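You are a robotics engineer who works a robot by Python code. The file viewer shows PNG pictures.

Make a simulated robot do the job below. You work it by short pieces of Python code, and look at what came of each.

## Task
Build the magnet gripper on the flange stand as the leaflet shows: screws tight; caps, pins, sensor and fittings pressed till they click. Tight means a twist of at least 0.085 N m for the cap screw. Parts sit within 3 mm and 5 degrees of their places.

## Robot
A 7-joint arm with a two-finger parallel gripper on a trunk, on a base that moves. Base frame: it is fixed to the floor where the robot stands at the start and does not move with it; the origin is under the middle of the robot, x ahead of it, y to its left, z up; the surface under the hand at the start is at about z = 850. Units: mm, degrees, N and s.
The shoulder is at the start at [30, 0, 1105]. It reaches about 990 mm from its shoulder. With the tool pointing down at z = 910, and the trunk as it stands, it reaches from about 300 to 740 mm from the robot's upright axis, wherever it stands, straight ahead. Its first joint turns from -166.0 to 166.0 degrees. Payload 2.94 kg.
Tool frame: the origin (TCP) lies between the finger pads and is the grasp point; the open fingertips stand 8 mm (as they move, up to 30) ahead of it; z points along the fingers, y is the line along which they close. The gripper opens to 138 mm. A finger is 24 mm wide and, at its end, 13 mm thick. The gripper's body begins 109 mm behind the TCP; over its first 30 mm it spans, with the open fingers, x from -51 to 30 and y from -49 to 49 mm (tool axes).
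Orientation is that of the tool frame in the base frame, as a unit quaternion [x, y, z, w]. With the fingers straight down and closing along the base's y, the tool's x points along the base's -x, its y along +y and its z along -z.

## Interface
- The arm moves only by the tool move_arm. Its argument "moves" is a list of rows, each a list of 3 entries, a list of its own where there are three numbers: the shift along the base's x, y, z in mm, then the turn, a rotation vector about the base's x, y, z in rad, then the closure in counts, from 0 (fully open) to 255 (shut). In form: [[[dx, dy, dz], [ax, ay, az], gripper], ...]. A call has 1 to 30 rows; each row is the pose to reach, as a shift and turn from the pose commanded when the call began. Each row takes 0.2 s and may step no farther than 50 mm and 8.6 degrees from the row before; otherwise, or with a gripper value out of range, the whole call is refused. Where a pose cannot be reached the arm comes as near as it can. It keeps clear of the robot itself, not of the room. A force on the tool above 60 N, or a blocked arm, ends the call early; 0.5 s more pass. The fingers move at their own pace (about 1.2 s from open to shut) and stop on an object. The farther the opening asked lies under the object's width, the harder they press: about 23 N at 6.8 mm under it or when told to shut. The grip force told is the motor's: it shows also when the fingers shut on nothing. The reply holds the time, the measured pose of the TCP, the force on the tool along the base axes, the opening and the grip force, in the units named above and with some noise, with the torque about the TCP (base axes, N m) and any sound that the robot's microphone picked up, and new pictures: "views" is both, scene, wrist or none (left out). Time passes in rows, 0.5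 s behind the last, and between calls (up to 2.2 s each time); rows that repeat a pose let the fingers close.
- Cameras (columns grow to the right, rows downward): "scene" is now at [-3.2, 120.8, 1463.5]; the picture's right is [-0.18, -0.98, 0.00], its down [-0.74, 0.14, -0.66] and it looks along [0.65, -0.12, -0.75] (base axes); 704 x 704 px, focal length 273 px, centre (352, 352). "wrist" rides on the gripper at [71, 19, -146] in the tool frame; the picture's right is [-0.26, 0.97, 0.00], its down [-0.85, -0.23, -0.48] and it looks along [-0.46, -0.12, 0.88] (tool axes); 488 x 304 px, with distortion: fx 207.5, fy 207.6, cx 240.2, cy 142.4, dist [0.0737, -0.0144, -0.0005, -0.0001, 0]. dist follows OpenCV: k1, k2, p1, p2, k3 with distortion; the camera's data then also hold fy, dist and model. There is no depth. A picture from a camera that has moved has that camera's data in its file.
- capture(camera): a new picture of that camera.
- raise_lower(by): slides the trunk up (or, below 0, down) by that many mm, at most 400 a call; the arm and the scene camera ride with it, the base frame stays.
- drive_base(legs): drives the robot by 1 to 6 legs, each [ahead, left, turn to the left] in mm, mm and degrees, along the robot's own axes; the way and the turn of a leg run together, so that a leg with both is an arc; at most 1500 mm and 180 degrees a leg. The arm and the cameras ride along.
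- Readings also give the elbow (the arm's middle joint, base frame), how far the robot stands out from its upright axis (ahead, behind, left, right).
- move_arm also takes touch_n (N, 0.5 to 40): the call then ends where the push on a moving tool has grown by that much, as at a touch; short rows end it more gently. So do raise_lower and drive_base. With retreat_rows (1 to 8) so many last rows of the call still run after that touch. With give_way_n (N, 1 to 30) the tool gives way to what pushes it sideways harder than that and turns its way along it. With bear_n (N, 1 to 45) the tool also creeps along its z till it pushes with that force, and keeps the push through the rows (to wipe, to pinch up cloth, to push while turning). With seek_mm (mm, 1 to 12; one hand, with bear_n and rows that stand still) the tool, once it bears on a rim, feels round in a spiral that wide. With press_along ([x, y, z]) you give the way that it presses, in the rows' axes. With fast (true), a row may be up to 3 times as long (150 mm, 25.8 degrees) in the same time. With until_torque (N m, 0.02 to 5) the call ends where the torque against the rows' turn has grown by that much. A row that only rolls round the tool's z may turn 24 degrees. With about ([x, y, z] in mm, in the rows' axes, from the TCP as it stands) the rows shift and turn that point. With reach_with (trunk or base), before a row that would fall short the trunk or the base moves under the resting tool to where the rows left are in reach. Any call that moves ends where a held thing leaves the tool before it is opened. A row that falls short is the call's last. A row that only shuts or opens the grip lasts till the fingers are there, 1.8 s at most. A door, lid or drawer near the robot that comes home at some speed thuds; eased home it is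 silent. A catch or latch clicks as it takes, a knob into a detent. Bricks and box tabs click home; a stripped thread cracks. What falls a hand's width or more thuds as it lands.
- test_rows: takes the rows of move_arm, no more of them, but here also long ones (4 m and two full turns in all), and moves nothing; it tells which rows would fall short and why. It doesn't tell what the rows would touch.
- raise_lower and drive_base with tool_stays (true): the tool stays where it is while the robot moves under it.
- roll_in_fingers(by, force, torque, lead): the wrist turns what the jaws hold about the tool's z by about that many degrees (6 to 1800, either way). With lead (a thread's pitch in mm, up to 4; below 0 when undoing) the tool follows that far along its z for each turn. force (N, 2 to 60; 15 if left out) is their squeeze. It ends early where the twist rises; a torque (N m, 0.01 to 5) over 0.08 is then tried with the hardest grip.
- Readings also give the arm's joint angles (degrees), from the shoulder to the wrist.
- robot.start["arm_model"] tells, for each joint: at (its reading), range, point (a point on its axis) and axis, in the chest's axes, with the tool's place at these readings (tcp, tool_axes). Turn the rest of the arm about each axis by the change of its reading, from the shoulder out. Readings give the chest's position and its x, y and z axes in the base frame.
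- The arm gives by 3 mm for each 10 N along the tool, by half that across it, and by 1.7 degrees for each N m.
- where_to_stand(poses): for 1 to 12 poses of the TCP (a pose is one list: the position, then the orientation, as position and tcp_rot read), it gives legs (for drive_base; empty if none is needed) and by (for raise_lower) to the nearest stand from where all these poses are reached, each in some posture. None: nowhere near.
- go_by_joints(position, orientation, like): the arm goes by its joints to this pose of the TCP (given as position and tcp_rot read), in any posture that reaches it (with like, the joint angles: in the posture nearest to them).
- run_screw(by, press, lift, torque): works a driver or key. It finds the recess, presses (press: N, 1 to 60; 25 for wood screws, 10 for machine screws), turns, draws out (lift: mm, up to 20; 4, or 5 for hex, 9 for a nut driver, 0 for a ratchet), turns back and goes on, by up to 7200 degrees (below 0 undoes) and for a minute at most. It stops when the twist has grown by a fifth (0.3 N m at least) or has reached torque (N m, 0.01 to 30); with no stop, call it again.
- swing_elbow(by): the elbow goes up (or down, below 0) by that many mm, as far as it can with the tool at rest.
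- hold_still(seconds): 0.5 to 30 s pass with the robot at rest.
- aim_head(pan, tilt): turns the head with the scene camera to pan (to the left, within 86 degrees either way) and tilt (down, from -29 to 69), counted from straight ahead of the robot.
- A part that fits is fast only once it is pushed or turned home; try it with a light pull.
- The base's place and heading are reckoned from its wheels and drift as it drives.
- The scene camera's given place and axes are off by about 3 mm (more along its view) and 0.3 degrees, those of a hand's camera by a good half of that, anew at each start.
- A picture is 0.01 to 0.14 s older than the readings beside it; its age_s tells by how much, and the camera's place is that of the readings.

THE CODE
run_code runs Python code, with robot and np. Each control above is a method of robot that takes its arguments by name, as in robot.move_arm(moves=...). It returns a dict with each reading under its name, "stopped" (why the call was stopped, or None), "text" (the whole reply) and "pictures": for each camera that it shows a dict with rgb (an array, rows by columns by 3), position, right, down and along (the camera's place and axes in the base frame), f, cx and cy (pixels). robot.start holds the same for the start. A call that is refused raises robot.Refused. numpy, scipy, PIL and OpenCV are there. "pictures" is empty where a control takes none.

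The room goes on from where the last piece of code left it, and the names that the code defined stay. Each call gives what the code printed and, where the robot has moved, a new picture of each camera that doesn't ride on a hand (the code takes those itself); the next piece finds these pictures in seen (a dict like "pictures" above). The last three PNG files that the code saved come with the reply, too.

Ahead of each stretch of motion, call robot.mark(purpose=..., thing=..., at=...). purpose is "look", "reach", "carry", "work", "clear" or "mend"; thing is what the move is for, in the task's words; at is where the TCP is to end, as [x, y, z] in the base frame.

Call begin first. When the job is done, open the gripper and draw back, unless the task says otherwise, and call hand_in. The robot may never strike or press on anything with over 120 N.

Request:
begin()

```text
The code runs in /workdir/runs/start0.
t: 0.0
position: [413.9, 124.3, 1144.5]
tcp_rot: [-0.001, 1.0, -0.001, 0.001]
force: [0.0, 0.1, 0.1]
wrist_torque: [0.04, 0.01, -0.03]
width: 138.0
grip_force: 0.0
joint angles: [-22.3, 3.4, -4.5, 99.8, 0.2, 76.8, 17.7]
elbow: [82.1, 19.2, 1462.9]
trunk travel left (down, up): [-325.0, 129.0]
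robot x, y, heading: [1.0, 1.5, 0.0]
stands out: [465.0, 283.0, 283.0, 283.0]
chest position: [0.6, -0.1, 1104.2]
chest axes: [[1.0, 0.0, 0.0], [0.0, 1.0, 0.0], [0.0, 0.0, 1.0]]
head pan, tilt: [-10.4, 48.9]
at 0 s; pictures: scene
```

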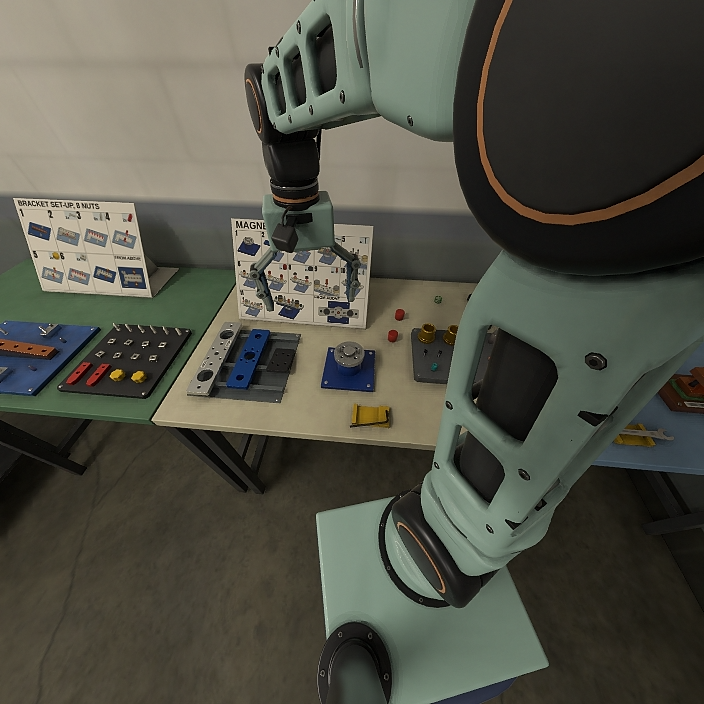

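```python
from PIL import Image
import cv2, json
print({k:(v if k not in('pictures',) else list(v.keys())) for k,v in robot.start.items() if k!='text'})
s=robot.capture(camera='scene'); w=robot.capture(camera='wrist')
print(s['text']); print(w['text'])
def save(p,name,scale=1,box=None):
    im=Image.fromarray(p['rgb'] if isinstance(p,dict) else p)
    if box: im=im.crop(box)
    if scale!=1: im=im.resize((int(im.width*scale),int(im.height*scale)),Image.LANCZOS)
    im.save(name)
save(w['pictures']['wrist'],'w.png',2)
save(s['pictures']['scene'],'s.png',4,(170,200,480,450))
print({k:v for k,v in w['pictures']['wrist'].items() if k!='rgb'})
```

```text
{'stopped': None, 't': 0.0, 'position': [413.9, 124.3, 1144.5], 'tcp_rot': [-0.001, 1.0, -0.001, 0.001], 'force': [0.0, 0.1, 0.1], 'wrist_torque': [0.04, 0.01, -0.03], 'width': 138.0, 'grip_force': 0.0, 'joint angles': [-22.3, 3.4, -4.5, 99.8, 0.2, 76.8, 17.7], 'elbow': [82.1, 19.2, 1462.9], 'trunk travel left (down, up)': [-325.0, 129.0], 'robot x, y, heading': [1.0, 1.5, 0.0], 'stands out': [465.0, 283.0, 283.0, 283.0], 'chest position': [0.6, -0.1, 1104.2], 'chest axes': [[1.0, 0.0, 0.0], [0.0, 1.0, 0.0], [0.0, 0.0, 1.0]], 'head pan, tilt': [-10.4, 48.9], 'pictures': ['scene', 'wrist'], 'arm_model': {'at': [-22.28, 3.37, -4.5, 99.8, 0.25, 76.81, 17.71], 'range': [[-164.0, 164.0], [-84.0, 118.0], [-147.0, 147.0], [2.0, 147.0], [-164.0, 164.0], [-115.0, 115.0], [-172.0, 172.0]], 'point': [[30.0, 0.0, -140.0], [30.0, 0.0, 0.0], [35.9, 2.4, 107.8], [82.1, 18.4, 357.4], [193.3, 54.2, 365.2], [414.1, 124.8, 311.0], [414.1, 124.8, 241.0]], 'axis': [[0.0, 0.0, -1.0], [-0.3792, 0.9253, 0.0], [0.0543, 0.0223, 0.9983], [-0.3056, 0.9522, -0.0046], [0.9275, 0.2966, -0.2276], [-0.3047, 0.9525, -0.0004], [0.0006, -0.0002, -1.0]], 'slides':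 [False, False, False, False, False, False, False], 'tcp': [414.2, 124.7, 39.0], 'tool_axes': [[-1.0, -0.0004, -0.0006], [-0.0004, 1.0, -0.0002], [0.0006, -0.0002, -1.0]]}}
taken
taken
{'position': array([ 343.2,  143.9, 1289.1]), 'right': array([2.620e-01, 9.651e-01, 5.000e-04]), 'down': array([ 0.8482, -0.2306,  0.4769]), 'along': array([ 0.4603, -0.1244, -0.879 ]), 'f': 207.5, 'cx': 240.2, 'cy': 142.4, 'fy': 207.6, 'dist': array([ 0.0737, -0.0144, -0.0005, -0.0001,  0.    ]), 'model': 'radial', 'age_s': 0.116}
at 0 s; pictures: w.png, s.png
```

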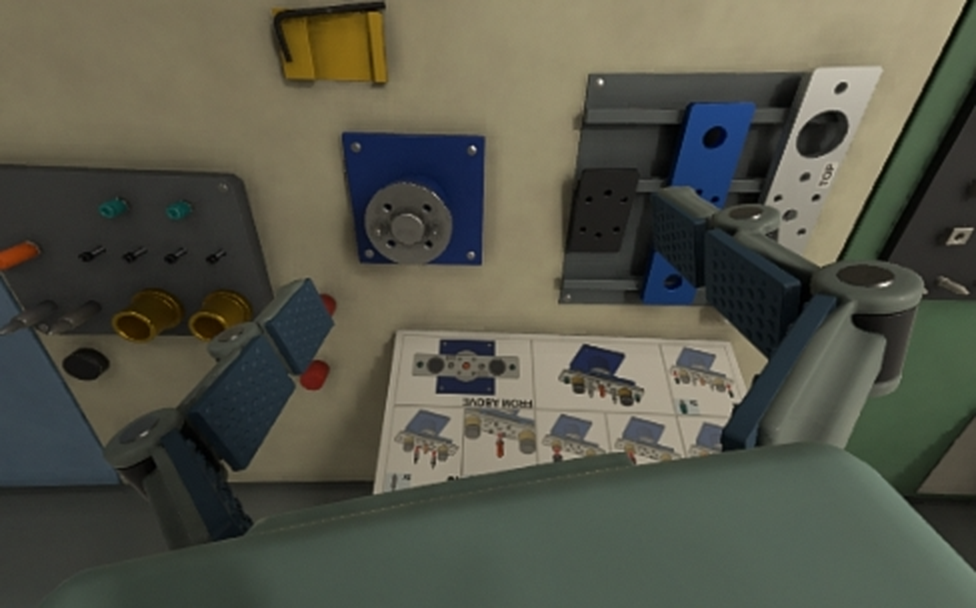

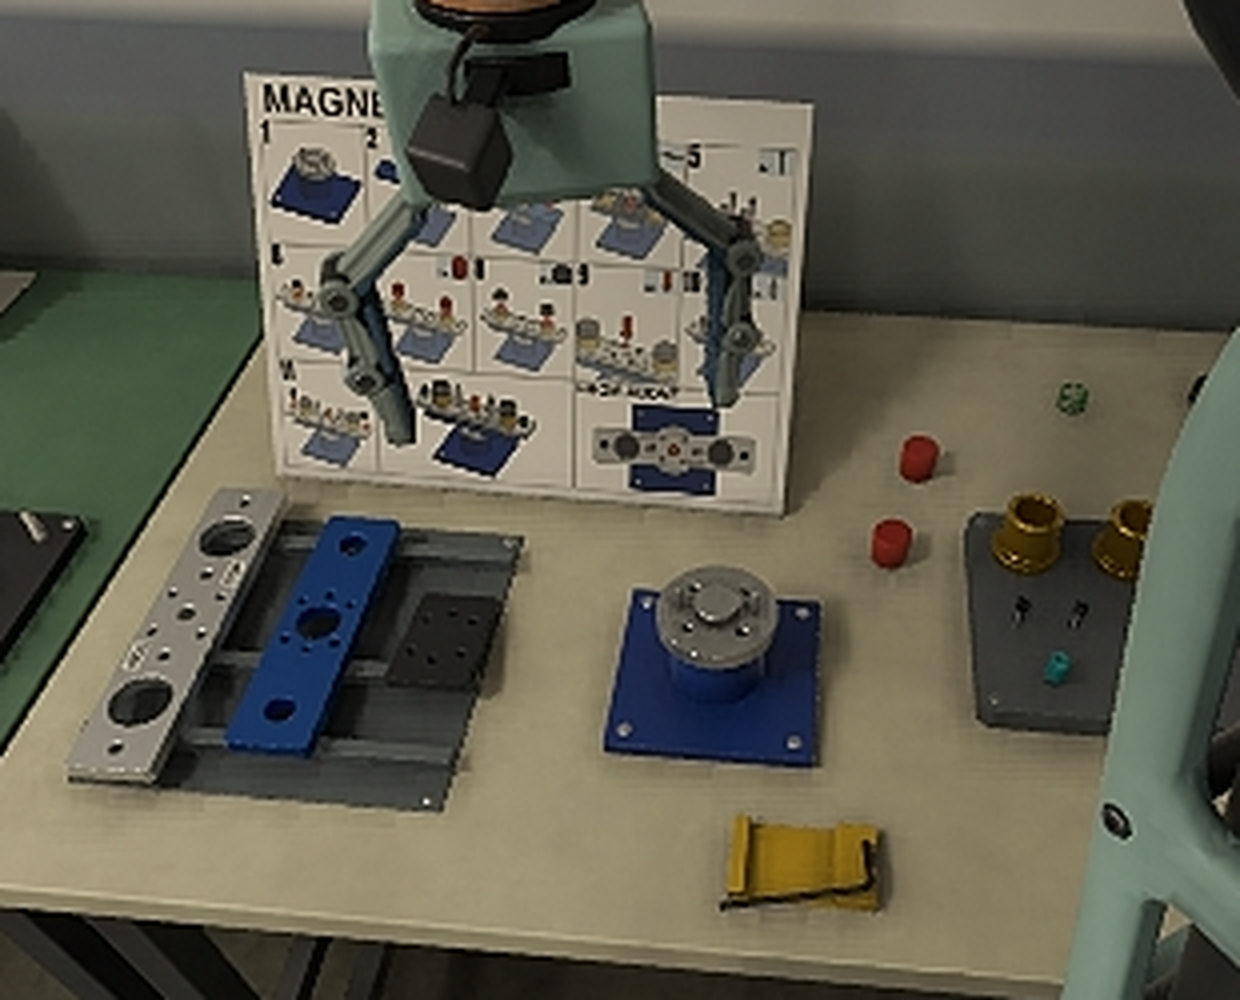

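```python
from scipy.spatial.transform import Rotation as Rot
def ray(p,u,v):
    if 'dist' in p:
        K=np.array([[p['f'],0,p['cx']],[0,p['fy'],p['cy']],[0,0,1]])
        x,y=cv2.undistortPoints(np.array([[[u,v]]],float),K,np.array(p['dist']))[0,0]
    else:
        x=(u-p['cx'])/p['f']; y=(v-p['cy'])/p['f']
    d=np.array(p['along'])+x*np.array(p['right'])+y*np.array(p['down'])
    return np.array(p['position'],float),d/np.linalg.norm(d)
def atz(p,u,v,z):
    o,d=ray(p,u,v); return o+d*(z-o[2])/d[2]
def proj(p,X):
    X=np.atleast_2d(np.array(X,float))-np.array(p['position'])
    c=np.stack([X@np.array(p['right']),X@np.array(p['down']),X@np.array(p['along'])],1)
    x=c[:,0]/c[:,2]; y=c[:,1]/c[:,2]
    if 'dist' in p:
        k1,k2,p1,p2,k3=p['dist']; r2=x*x+y*y; g=1+k1*r2+k2*r2*r2+k3*r2**3
        xd=x*g+2*p1*x*y+p2*(r2+2*x*x); yd=y*g+p1*(r2+2*y*y)+2*p2*x*y
        return np.stack([p['f']*xd+p['cx'],p['fy']*yd+p['cy']],1)
    return np.stack([p['f']*x+p['cx'],p['f']*y+p['cy']],1)
def tri(obs):
    A=np.zeros((3,3));b=np.zeros(3);rs=[]
    for p,u,v in obs:
        o,d=ray(p,u,v); M=np.eye(3)-np.outer(d,d); A+=M; b+=M@o; rs.append((o,M))
    X=np.linalg.solve(A,b); return X,[round(float(np.linalg.norm(M@(X-o))),1) for o,M in rs]
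def avg(cam,n=6):
    ps=[robot.capture(camera=cam)['pictures'][cam] for i in range(n)]
    p=dict(ps[-1]); p['rgb']=np.clip(np.mean([q['rgb'].astype(float) for q in ps],0)+.5,0,255).astype(np.uint8)
    for k in ('position','right','down','along'): p[k]=np.mean([q[k] for q in ps],0)
    return p
np.set_printoptions(precision=2,suppress=True,linewidth=150)
S0=avg('scene',8); W0=avg('wrist',8)
print({k:v for k,v in S0.items() if k!='rgb'})
sc=lambda u,v:(170+u/4-.375,200+v/4-.375)
for n,(u,v) in dict(leafBL=(278,472),leafBR=(783,515),baseFL=(605,750),baseFR=(818,765),red1=(890,555),red2=(918,470),yel=(800,880),tableL=(0,895),tableR=(1060,985)).items():
    print(n,atz(S0,*sc(u,v),850))
print(tri([(S0,*sc(717,600)),(W0,407/2,228/2)]))
print(tri([(S0,*sc(783,515)),(W0,397/2,331/2)]))
print(tri([(S0,*sc(1056,660)),(W0,175/2,213/2)]))
print(tri([(S0,*sc(140,702)),(W0,822/2,133/2)]))
print(tri([(S0,*sc(279,710)),(W0,714/2,137/2)]))
save(S0,'s.png',6,(220,205,390,340))
save(W0,'w.png',3)
```

```text
{'position': array([  -3.2,  120.8, 1463.5]), 'right': array([-0.18, -0.98,  0.  ]), 'down': array([-0.74,  0.14, -0.66]), 'along': array([ 0.65, -0.12, -0.75]), 'f': 272.6, 'cx': 352.0, 'cy': 352.0, 'age_s': 0.109}
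leafBL [743.29 368.95 850.  ]
leafBR [615.88 -37.02 850.  ]
baseFL [415.86 128.74 850.  ]
baseFR [378.4   -9.16 850.  ]
red1 [ 556.87 -109.68  850.  ]
red2 [ 648.5  -160.25  850.  ]
yel [299.2   21.17 850.  ]
tableL [377.48 501.78 850.  ]
tableR [ 207.96 -111.03  850.  ]
(array([453.21,  46.08, 942.52]), [1.2, 1.2])
(array([601.92, -33.21, 863.55]), [0.3, 0.3])
(array([ 397.58, -170.77,  899.98]), [1.2, 1.2])
(array([489.42, 426.48, 878.17]), [1.2, 1.2])
(array([465.34, 334.91, 879.41]), [1.1, 1.1])
at 0 s; pictures: s.png, w.png
```

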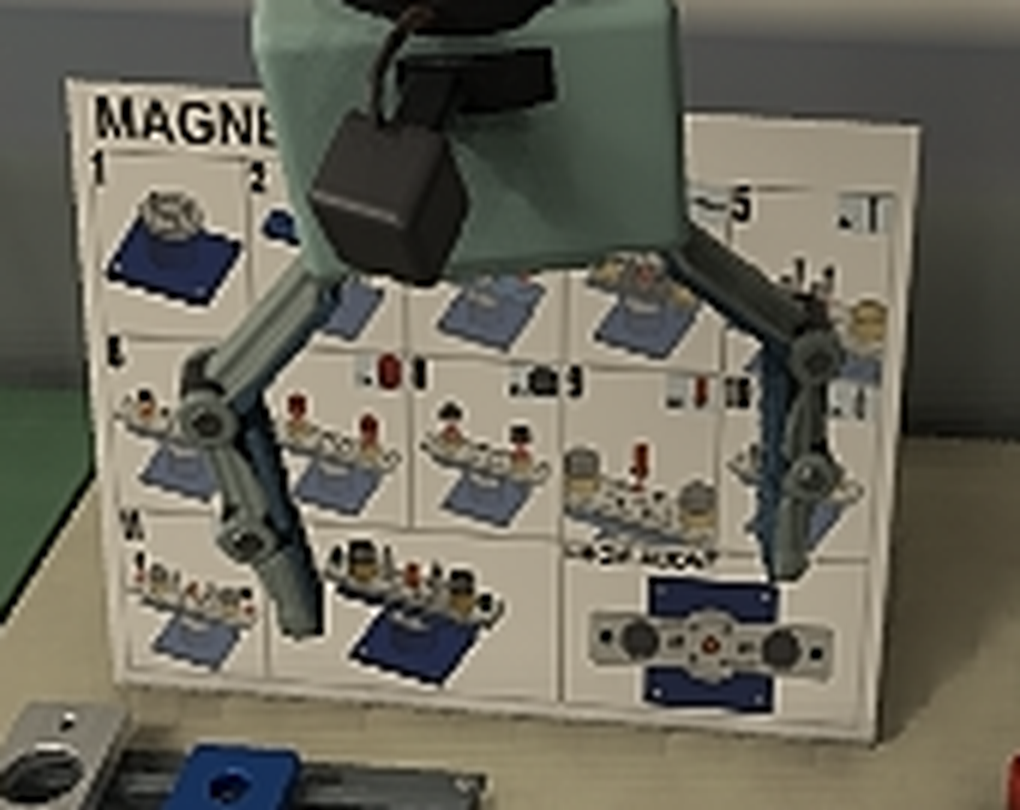

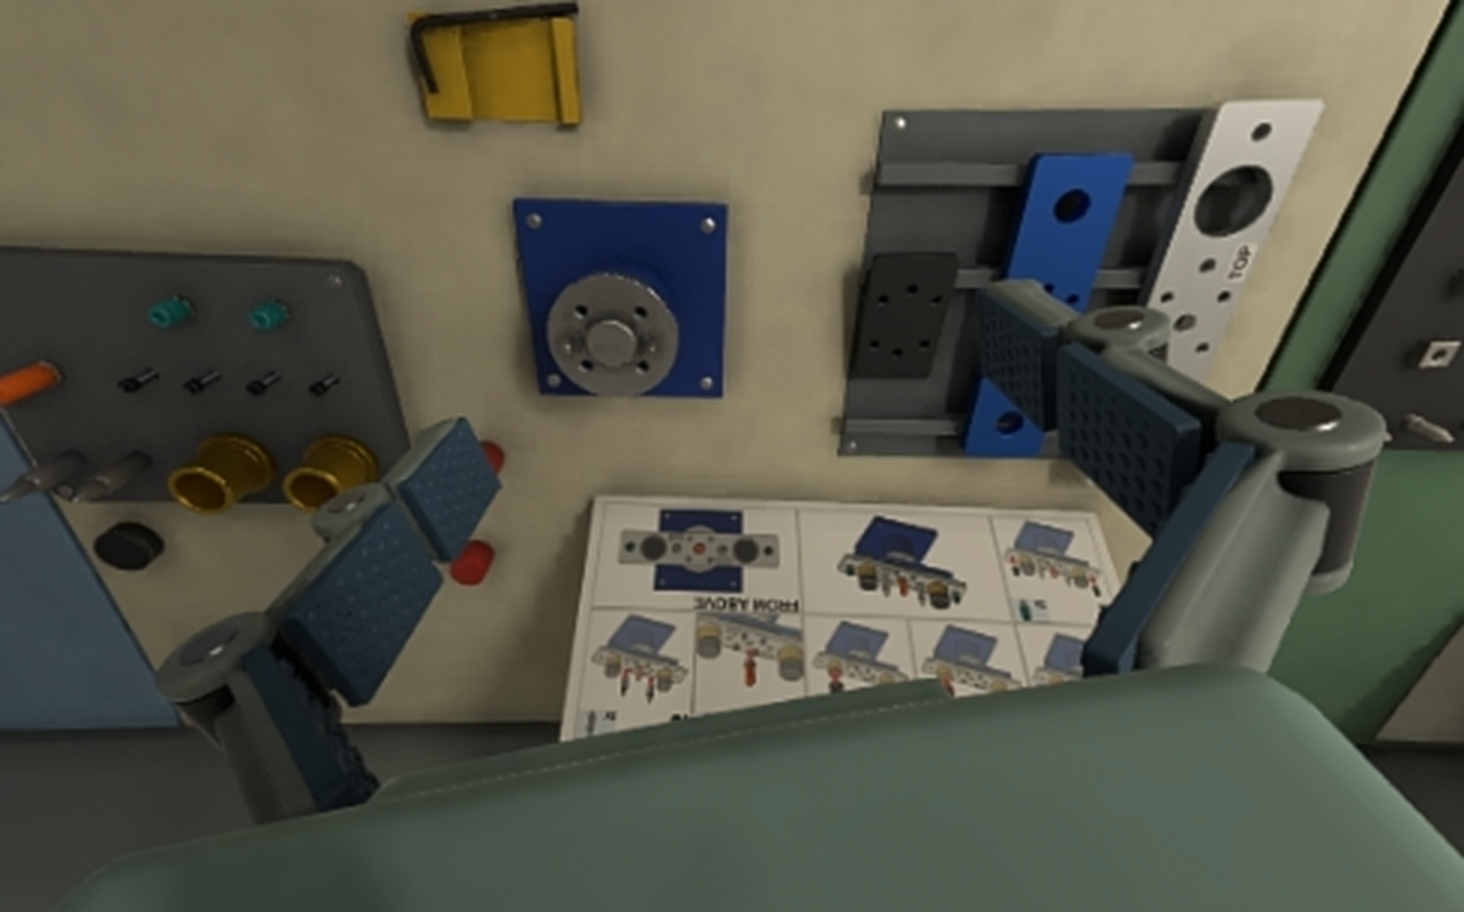

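```python
from scipy.optimize import least_squares
s6=lambda u,v:(220+u/6-.42,205+v/6-.42)
w3=lambda u,v:(u/3-.333,v/3-.333)
pts=[s6(65,80),s6(922,127),s6(877,745),s6(117,690)]
def leafpts(x):
    o=x[:3]; a,t,Wd,H=x[3:]
    ex=np.array([np.sin(a),np.cos(a),0]); n=np.array([np.cos(a),-np.sin(a),0]); up=np.cos(t)*np.array([0,0,1])+np.sin(t)*n
    return np.array([o+Wd*ex+H*up,o+H*up,o,o+Wd*ex]),ex,up
def res(x):
    P,_,_=leafpts(x)
    return np.r_[(proj(S0,P)-np.array(pts)).ravel(),(proj(W0,P[2:])-np.array([w3(594,496),w3(1100,513)])).ravel()]
r=least_squares(res,[602,-33,863,.26,.3,420,300]); print(r.x,np.degrees(r.x[3:5]),r.fun)
LP,Lex,Lup=leafpts(r.x); print(LP)
print(robot.start['text'])
```

```text
[602.83 -35.21 859.73   0.3    0.5  417.48 299.44] [17.06 28.8 ] [-0.04  0.22  0.39 -0.18  0.05  0.29  0.24 -0.79  0.39  0.17  0.12 -0.54]
[[ 863.23  321.57 1122.14]
 [ 740.73  -77.54 1122.14]
 [ 602.83  -35.21  859.73]
 [ 725.33  363.89  859.73]]
t: 0.0
position: [413.9, 124.3, 1144.5]
tcp_rot: [-0.001, 1.0, -0.001, 0.001]
force: [0.0, 0.1, 0.1]
wrist_torque: [0.04, 0.01, -0.03]
width: 138.0
grip_force: 0.0
joint angles: [-22.3, 3.4, -4.5, 99.8, 0.2, 76.8, 17.7]
elbow: [82.1, 19.2, 1462.9]
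trunk travel left (down, up): [-325.0, 129.0]
robot x, y, heading: [1.0, 1.5, 0.0]
stands out: [465.0, 283.0, 283.0, 283.0]
chest position: [0.6, -0.1, 1104.2]
chest axes: [[1.0, 0.0, 0.0], [0.0, 1.0, 0.0], [0.0, 0.0, 1.0]]
head pan, tilt: [-10.4, 48.9]
at 0 s; pictures: none, as the robot has not moved
```

```python
from scipy.spatial.transform import Slerp
ST=dict(robot.start); GRIP=0
def cur():
    return np.array(ST['position'],float),Rot.from_quat(ST['tcp_rot'])
def upd(r,show=True):
    global ST
    ST=r
    if show:
        print('t',r.get('t'),'pos',r['position'],'rot',r['tcp_rot'],'F',r['force'],'T',r['wrist_torque'],'w',r['width'],r['grip_force'],'J',r['joint angles'],'stopped:',r['stopped'])
        for k in r:
            if k not in ('stopped','t','position','tcp_rot','force','wrist_torque','width','grip_force','joint angles','elbow','trunk travel left (down, up)','robot x, y, heading','stands out','chest position','chest axes','head pan, tilt','pictures','text','arm_model'): print('  ',k,r[k])
    return r
def path_rows(wps,step=40,astep=7.5,ease=True):
    # wps: list of (pos,Rot or None,grip or None); returns rows relative to the present pose
    p0,R0=cur(); P=[p0];Rs=[R0];G=[GRIP]
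    for w in wps:
        P.append(np.array(w[0],float)); Rs.append(w[1] if len(w)>1 and w[1] is not None else Rs[-1]); G.append(w[2] if len(w)>2 and w[2] is not None else G[-1])
    L=[max(np.linalg.norm(P[i+1]-P[i])/step,np.degrees((Rs[i+1]*Rs[i].inv()).magnitude())/astep,1e-3) for i in range(len(wps))]
    rows=[]
    for i in range(len(wps)):
        n=max(1,int(np.ceil(L[i]-1e-6))); fr=list(np.arange(1,n+1)/n)
        if ease and i==len(wps)-1 and L[i]>0.6:
            a=fr[-2] if n>1 else 0; fr=fr[:-1]+[a+(1-a)*.7,1]
        sl=Slerp([0,1],Rot.concatenate([Rs[i],Rs[i+1]]))
        for f in fr:
            rows.append([list(map(float,P[i]+(P[i+1]-P[i])*f-p0)),list(map(float,(sl(f)*R0.inv()).as_rotvec())),int(round(G[i+1]))])
    return rows
def go(wps,step=40,astep=7.5,ease=True,hold=0,**kw):
    global GRIP
    rows=path_rows(wps,step,astep,ease); rows+= [rows[-1]]*hold
    assert len(rows)<=30,len(rows)
    kw.setdefault('views','none')
    r=robot.move_arm(moves=rows,**kw); GRIP=rows[-1][2]
    return upd(r)
def test(wps,**k):
    print(robot.test_rows(moves=path_rows(wps,**k))['text'])
p0,R0=cur()
Rc0=np.stack([W0['right'],W0['down'],W0['along']],1)
RC=R0.inv().as_matrix()@Rc0; PC=R0.inv().apply(W0['position']-p0); print(RC,PC)
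def tool_for_cam(pos,right,along):
    along=np.array(along,float);along/=np.linalg.norm(along); right=np.array(right,float); right-=along*(right@along); right/=np.linalg.norm(right)
    R=Rot.from_matrix(np.stack([right,np.cross(along,right),along],1)@RC.T)
    return np.array(pos)-R.apply(PC),R
Ln=np.cross(Lex,Lup); Ln*=np.sign(Ln[2]); print(Ln)
aim=(LP[2]+LP[3])/2+205*Lup
pl,Rl=tool_for_cam(aim+245*Ln,Lex,-Ln); print(pl,Rl.as_quat())
test([(pl,Rl)])
```

```text
[[-0.26 -0.85 -0.46]
 [ 0.96 -0.23 -0.12]
 [-0.   -0.47  0.88]] [  70.37   19.45 -144.78]
[-0.84  0.26  0.48]
[ 686.83  156.86 1075.4 ] [ 0.02  0.96 -0.08  0.27]
every row is in reach
at 0 s; pictures: scene
```

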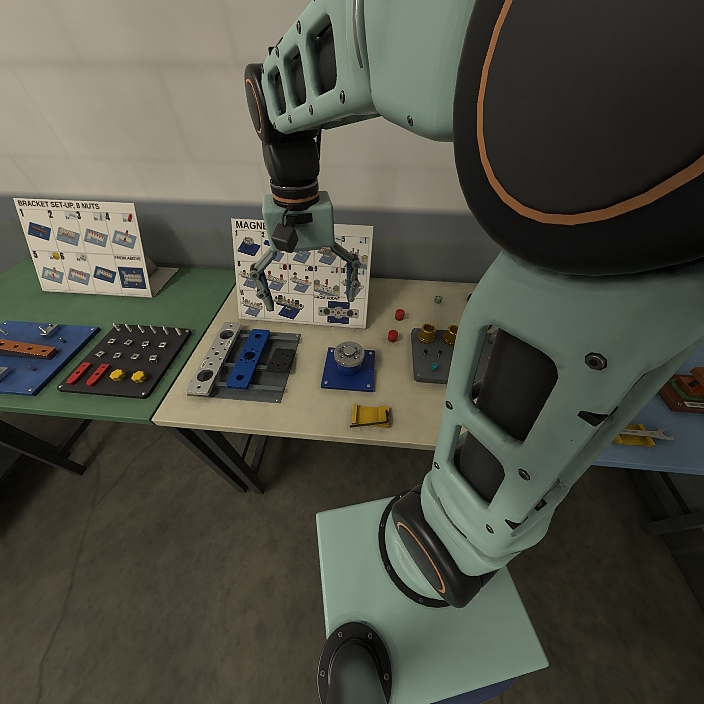

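```python
robot.mark(purpose='look',thing='leaflet',at=list(map(float,pl)))
go([(pl,Rl)])
W1=avg('wrist',8)
def rect_leaf(p,x0=0,x1=417,y0=0,y1=300,s=3.5):
    xs=np.arange(x0,x1,1/s); ys=np.arange(y0,y1,1/s)
    X,Y=np.meshgrid(xs,ys)
    P=LP[0]-X.reshape(-1,1)*Lex-Y.reshape(-1,1)*Lup
    uv=proj(p,P).astype(np.float32)
    return cv2.remap(p['rgb'],uv[:,0].reshape(X.shape),uv[:,1].reshape(X.shape),cv2.INTER_LANCZOS4)
save(rect_leaf(W1),'leaf.png')
```

```text
t 2.3 pos [686.5, 156.1, 1076.2] rot [0.017, 0.959, -0.078, 0.27] F [0.3, 0.0, 0.5] T [0.02, 0.02, 0.02] w 138.0 0.1 J [-27.6, 31.2, -9.6, 79.8, -20.6, 44.8, 34.2] stopped: None
   joints allow a turn about the tool's z of [180.0, -220.0]
at 2 s; pictures: scene, leaf.png
```

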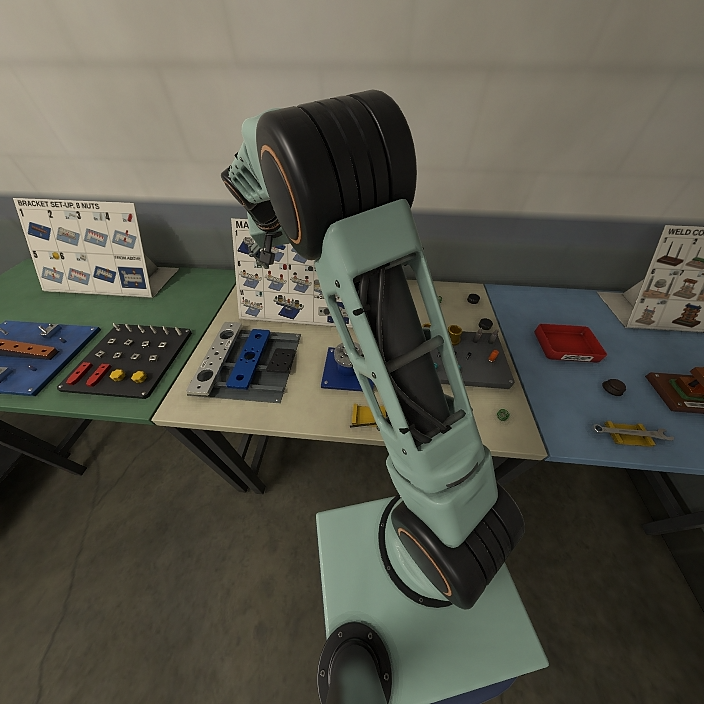

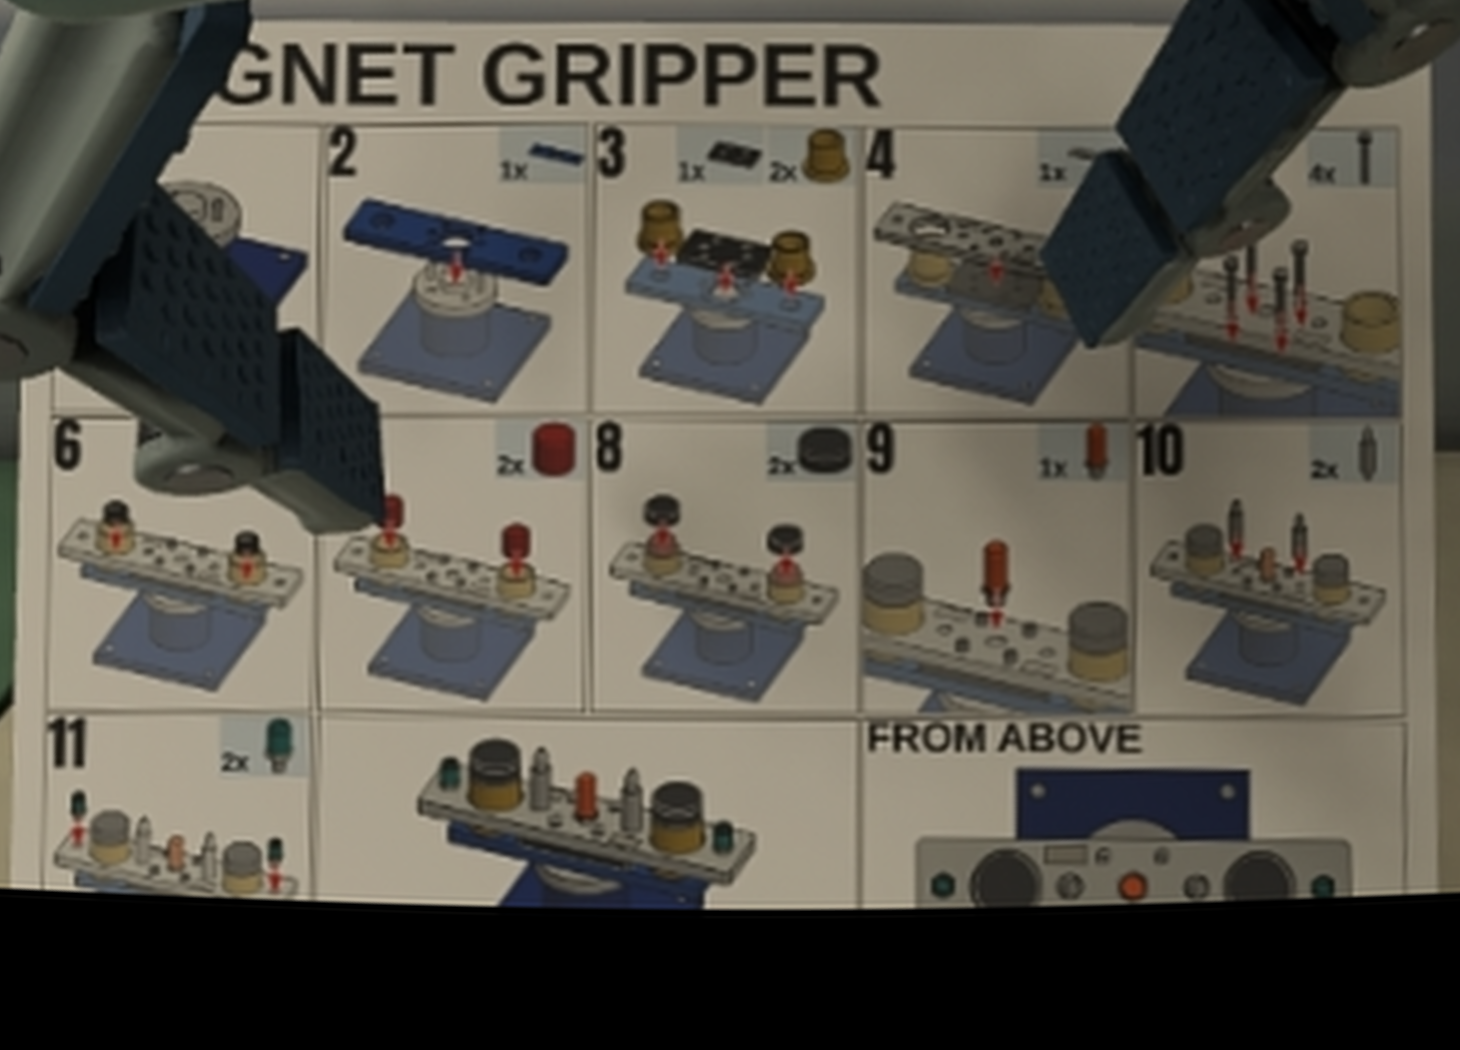

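```python
S1=avg('scene',8)
save(S1,'s.png',7,(400,270,560,440))
a=rect_leaf(W1,85,417,30,125,4.5); b=rect_leaf(W1,0,332,115,210,4.5)
g=lambda a:np.clip((a.astype(float)/200)**0.75*255,0,255).astype(np.uint8)
save(g(np.vstack([a,b])),'leaf.png')
save(g(rect_leaf(S1,0,250,0,300,3)),'leafs.png')
```

```text
at 2 s; pictures: s.png, leaf.png, leafs.png
```

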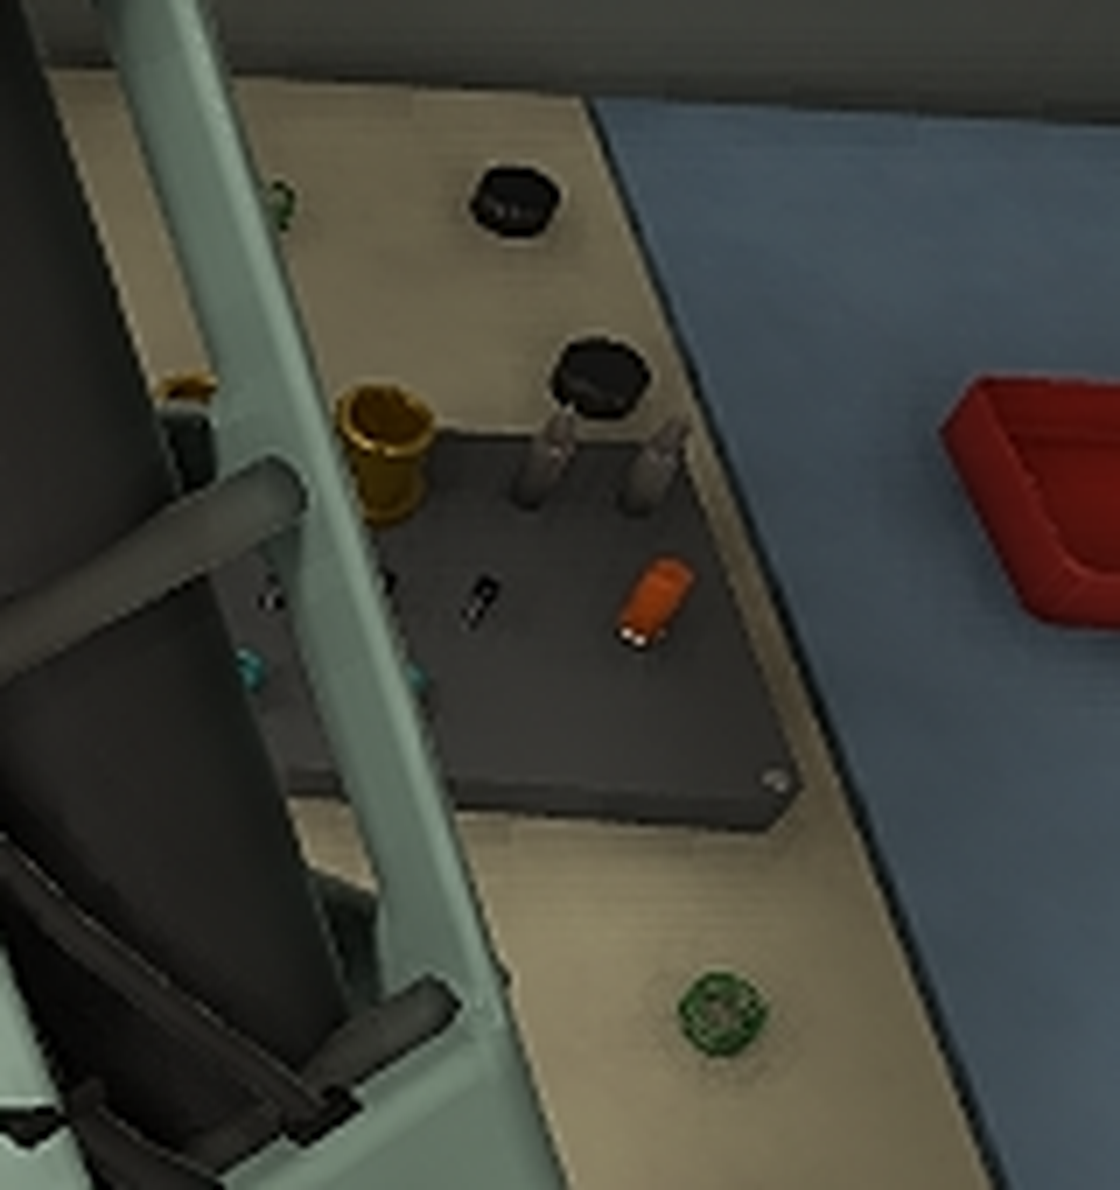

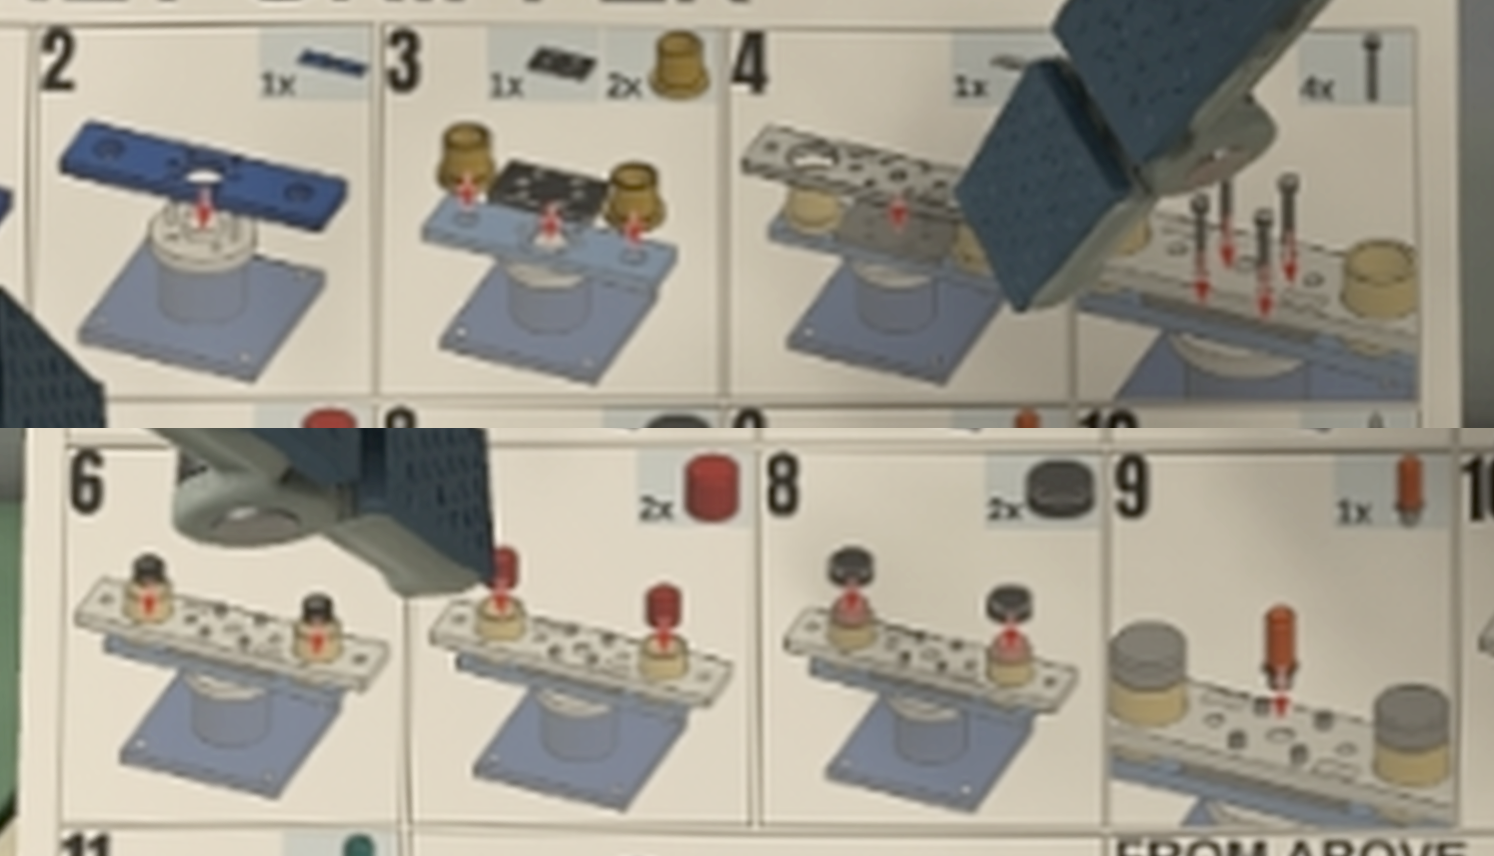

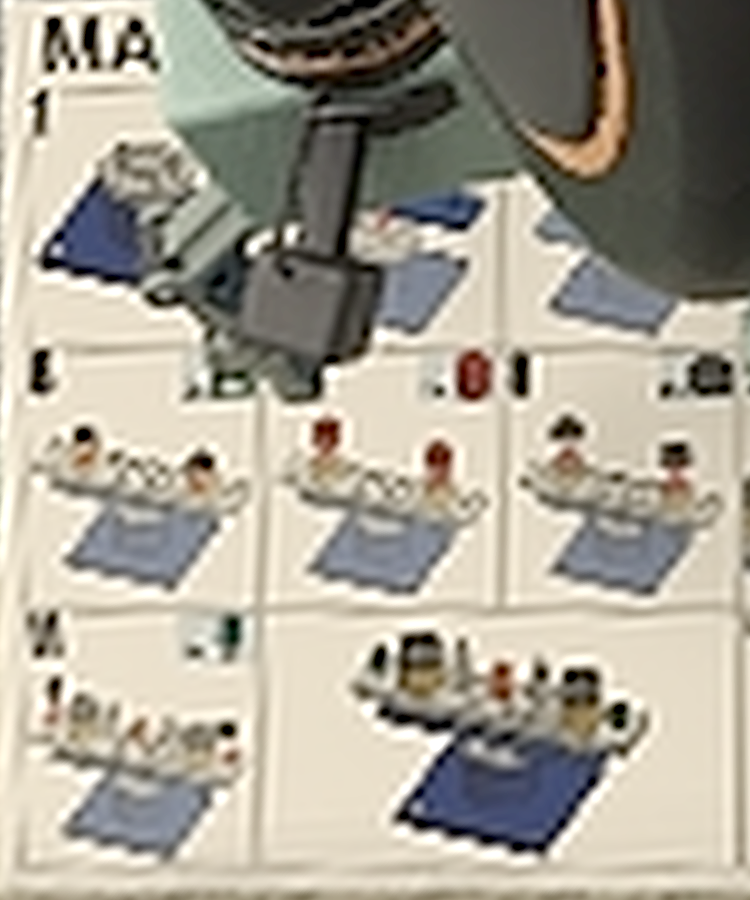

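```python
s7=lambda u,v:(400+u/7-.43,270+v/7-.43)
for n,(u,v,z) in dict(cap1=(516,195,868),cap2=(602,372,868),spring2=(722,1012,860),pin1=(528,500,875),pin2=(635,505,875),sens=(635,632,875),trayFR=(795,790,875),trayFRb=(760,828,850)).items():
    print(n,atz(S1,*s7(u,v),z))
print('spring1',atz(S0,*sc(1073,398),860))
def T(n,o): print(n,*tri(o))
T('cap2',[(S1,*s7(602,370)),(W0,*w3(127,549))])
T('sens base',[(S1,*s7(635,632)),(W0,*w3(52,374))])
T('pin1 tip',[(S1,*s7(568,410)),(W0,*w3(66,494))])
T('screw4 top',[(S1,*s7(488,585)),(W0,*w3(125,386))])
T('cup2 top',[(S1,*s7(386,415)),(W0,*w3(200,487))])
T('cup1 top',[(S0,*sc(1033,513)),(W0,*w3(314,487))])
T('trayFL',[(S0,*sc(995,702)),(W0,*w3(334,280))])
T('b1',[(S0,*sc(623,729)),(W0,*w3(708,225))])
T('b2',[(S0,*sc(794,742)),(W0,*w3(533,220))])
T('b3',[(S0,*sc(802,611)),(W0,*w3(553,381))])
T('b4',[(S0,*sc(646,602)),(W0,*w3(706,383))])
T('rackFR',[(S0,*sc(427,801)),(W0,*w3(901,123))])
T('rackBR',[(S0,*sc(513,541)),(W0,*w3(852,445))])
T('blue near',[(S0,*sc(279,710)),(W0,*w3(1072,205))])
T('blue far',[(S0,*sc(351,545)),(W0,*w3(1009,423))])
T('silver near',[(S0,*sc(116,748)),(W0,*w3(1261,131))])
T('red far',[(S0,*sc(920,446)),(W0,*w3(470,569))])
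print(robot.where_to_stand(poses=[[[640,-400,860],[0,1,0,0]],[[560,400,875],[0,1,0,0]],[[450,46,1000],[0,1,0,0]],[[250,-320,860],[0,1,0,0]]])['text'])
```

```text
cap1 [ 681.92 -438.82  868.  ]
cap2 [ 553.54 -416.42  868.  ]
spring2 [ 249.47 -301.39  860.  ]
pin1 [ 478.99 -339.55  875.  ]
pin2 [ 468.08 -382.74  875.  ]
sens [ 403.76 -347.27  875.  ]
trayFR [ 322.45 -367.1   875.  ]
trayFRb [ 322.64 -364.73  850.  ]
spring1 [ 704.79 -318.44  860.  ]
cap2 [ 544.32 -406.81  874.98] [3.4, 3.4]
sens base [ 400.08 -342.87  878.42] [1.5, 1.5]
pin1 tip [ 464.16 -323.15  941.26] [2.7, 2.7]
screw4 top [ 415.32 -279.23  902.25] [2.0, 2.0]
cup2 top [ 487.86 -261.84  925.56] [3.8, 3.8]
cup1 top [ 506.51 -189.82  925.87] [2.6, 2.6]
trayFL [ 387.5  -129.6   877.56] [0.9, 0.9]
b1 [416.18 115.15 870.47] [0.1, 0.1]
b2 [384.75   7.43 871.51] [0.8, 0.8]
b3 [490.54 -22.26 875.98] [0.5, 0.5]
b4 [520.8   84.93 874.91] [0.8, 0.8]
rackFR [393.01 244.88 856.69] [0.1, 0.1]
rackBR [600.89 177.38 874.14] [0.5, 0.5]
blue near [463.98 334.22 881.06] [1.2, 1.2]
blue far [607.31 292.14 883.6 ] [2.6, 2.6]
silver near [452.99 434.76 879.53] [1.2, 1.2]
red far [ 625.18 -146.76  893.71] [3.6, 3.6]
Traceback (most recent call last):
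  File "code7", line 24, in <module>
    print(robot.where_to_stand(poses=[[[640,-400,860],[0,1,0,0]],[[560,400,875],[0,1,0,0]],[[450,46,1000],[0,1,0,0]],[[250,-320,860],[0,1,0,0]]])['text'])
          ~~~~~~~~~~~~~~~~~~~~^^^^^^^^^^^^^^^^^^^^^^^^^^^^^^^^^^^^^^^^^^^^^^^^^^^^^^^^^^^^^^^^^^^^^^^^^^^^^^^^^^^^^^^^^^^^^^^^^^^^^^^^^^^^^^^^^^^
Refused: a pose must be a list of 7 entries
at 2 s; pictures: none, as the robot has not moved
```

```python
YAW=-16.3
def Rz(yaw): return Rot.from_euler('z',yaw,degrees=True)*Rot.from_quat([0,1,0,0])
q=lambda y:list(map(float,Rz(y).as_quat()))
poses=[[682,-439,865]+q(-30),[682,-439,960]+q(-30),[705,-318,860]+q(-20),[560,402,875]+q(74),[560,402,1000]+q(74),[450,46,1050]+q(-16),[249,-301,860]+q(-40),[249,-301,1000]+q(-40)]
r=robot.where_to_stand(poses=poses); print(r['text'])
r=robot.where_to_stand(poses=poses[:6]); print(r['text'])
print(robot.start['arm_model'])
save(S1,'s.png',2,(100,380,620,704))
```

```text
legs: [[300.0, 0.0, 0.0]]
by: -200.0
legs: [[300.0, 0.0, 0.0]]
by: -200.0
{'at': [-22.28, 3.37, -4.5, 99.8, 0.25, 76.81, 17.71], 'range': [[-164.0, 164.0], [-84.0, 118.0], [-147.0, 147.0], [2.0, 147.0], [-164.0, 164.0], [-115.0, 115.0], [-172.0, 172.0]], 'point': [[30.0, 0.0, -140.0], [30.0, 0.0, 0.0], [35.9, 2.4, 107.8], [82.1, 18.4, 357.4], [193.3, 54.2, 365.2], [414.1, 124.8, 311.0], [414.1, 124.8, 241.0]], 'axis': [[0.0, 0.0, -1.0], [-0.3792, 0.9253, 0.0], [0.0543, 0.0223, 0.9983], [-0.3056, 0.9522, -0.0046], [0.9275, 0.2966, -0.2276], [-0.3047, 0.9525, -0.0004], [0.0006, -0.0002, -1.0]], 'slides': [False, False, False, False, False, False, False], 'tcp': [414.2, 124.7, 39.0], 'tool_axes': [[-1.0, -0.0004, -0.0006], [-0.0004, 1.0, -0.0002], [0.0006, -0.0002, -1.0]]}
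at 2 s; pictures: scene, s.png
```

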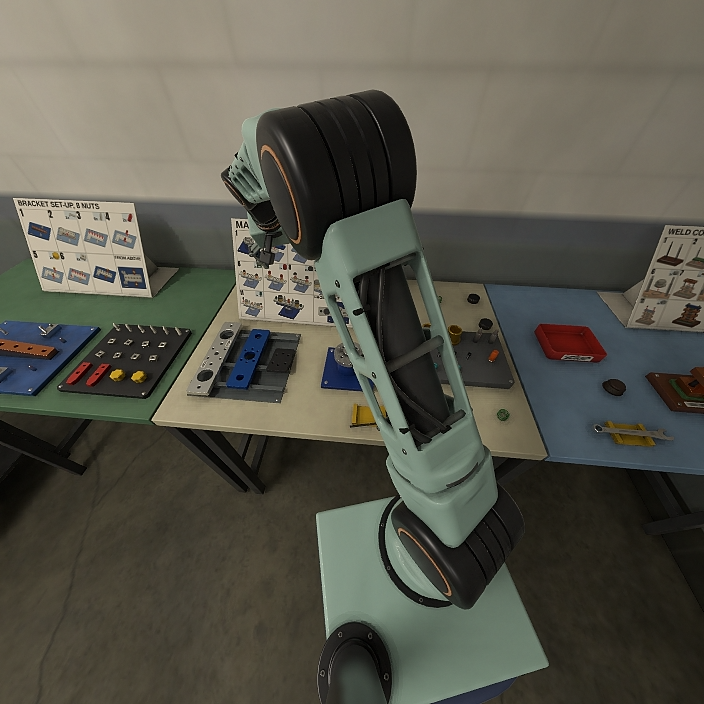

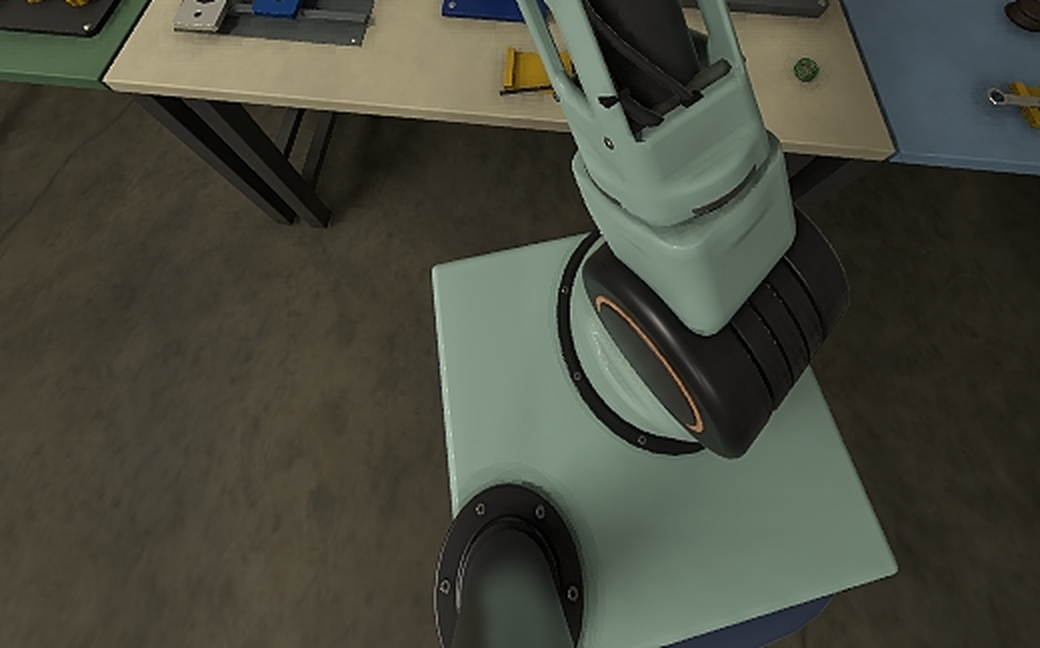

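```python
def tf(X):
    return Rot.from_euler('z',-YAW,degrees=True).apply(X)
def ft(X):
    return Rot.from_euler('z',YAW,degrees=True).apply(X)
s2=lambda u,v:(100+u/2-.25,380+v/2-.25)
for n,(u,v,z) in dict(cl=(106,80,850),cr=(895,150,850),footL=(322,226,0),chestFL=(433,268,965),chestFLb=(433,268,900),chestBR=(897,570,965),chestBRb=(897,570,900),ringL=(557,320,965),ringLb=(557,320,900),ringB=(680,454,965),ringBb=(680,454,900),legRtop=(860,160,800),legR=(795,200,600)).items():
    X=atz(S1,*s2(u,v),z); print(n,X,tf(X))
```

```text
cl [395.12 544.99 850.  ] [226.27 633.98 850.  ]
cr [ 142.76 -352.4   850.  ] [ 235.93 -298.17  850.  ]
footL [432.36 496.52   0.  ] [275.62 597.92   0.  ]
chestFL [ 97.52 160.38 965.  ] [ 48.58 181.31 965.  ]
chestFLb [110.68 165.55 900.  ] [ 59.77 189.96 900.  ]
chestBR [-113.39 -100.95  965.  ] [ -80.5  -128.72  965.  ]
chestBRb [-127.73 -129.87  900.  ] [ -86.15 -160.5   900.  ]
ringL [ 46.07  71.25 965.  ] [ 24.22  81.31 965.  ]
ringLb [ 52.52  64.79 900.  ] [ 32.23  76.92 900.  ]
ringB [-40.99   8.45 965.  ] [-41.71  -3.4  965.  ]
ringBb [-45.89  -6.2  900.  ] [-42.3  -18.83 900.  ]
legRtop [ 151.5  -341.88  800.  ] [ 241.36 -285.62  800.  ]
legR [ 162.36 -350.43  600.  ] [ 254.19 -290.78  600.  ]
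at 2 s; pictures: none, as the robot has not moved
```

```python
for z in (870,875,880):
    a=atz(W0,*w3(1072,205),z); b=atz(W0,*w3(1009,423),z); print(z,a,b,(a+b)/2,np.linalg.norm(a-b),np.degrees(np.arctan2(*(b-a)[1::-1])))
robot.mark(purpose='reach',thing='blue plate',at=[538,315,900])
go([([600,230,1075],Slerp([0,1],Rot.concatenate([cur()[1],Rz(YAW)]))(0.5),120),([538,315,1000],Rz(YAW),120)])
W2=avg('wrist',8)
save(W2,'w.png',3)
for i in range(3):
    c=robot.capture(camera='wrist'); p=c['pictures']['wrist']; print(list(p['position']),list(p['along']),list(c.keys()))
```

```text
870 [466.89 338.06 870.  ] [615.1  294.26 870.  ] [541.   316.16 870.  ] 154.54591880381054 -16.46346437404432
875 [465.42 335.74 875.  ] [611.86 292.47 875.  ] [538.64 314.11 875.  ] 152.7021354728179 -16.463464374044317
880 [463.94 333.43 880.  ] [608.61 290.67 880.  ] [536.28 312.05 880.  ] 150.85835214182518 -16.463464374044314
t 4.4 pos [539.7, 315.9, 1000.4] rot [0.14, 0.99, -0.001, 0.001] F [-0.1, -0.1, -0.6] T [0.03, 0.0, -0.01] w 73.4 0.1 J [-32.1, 40.2, -0.4, 69.6, 0.2, 70.3, 47.7] stopped: None
   joints allow a turn about the tool's z of [140.0, -240.0]
[np.float64(476.7), np.float64(354.9), np.float64(1145.5)] [np.float64(0.4089), np.float64(-0.249), np.float64(-0.8779)] ['stopped', 'text', 'taken', 'pictures']
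[np.float64(476.7), np.float64(354.9), np.float64(1145.5)] [np.float64(0.4089), np.float64(-0.249), np.float64(-0.8779)] ['stopped', 'text', 'taken', 'pictures']
[np.float64(476.7), np.float64(354.9), np.float64(1145.5)] [np.float64(0.4089), np.float64(-0.249), np.float64(-0.8779)] ['stopped', 'text', 'taken', 'pictures']
at 4 s; pictures: scene, w.png
```

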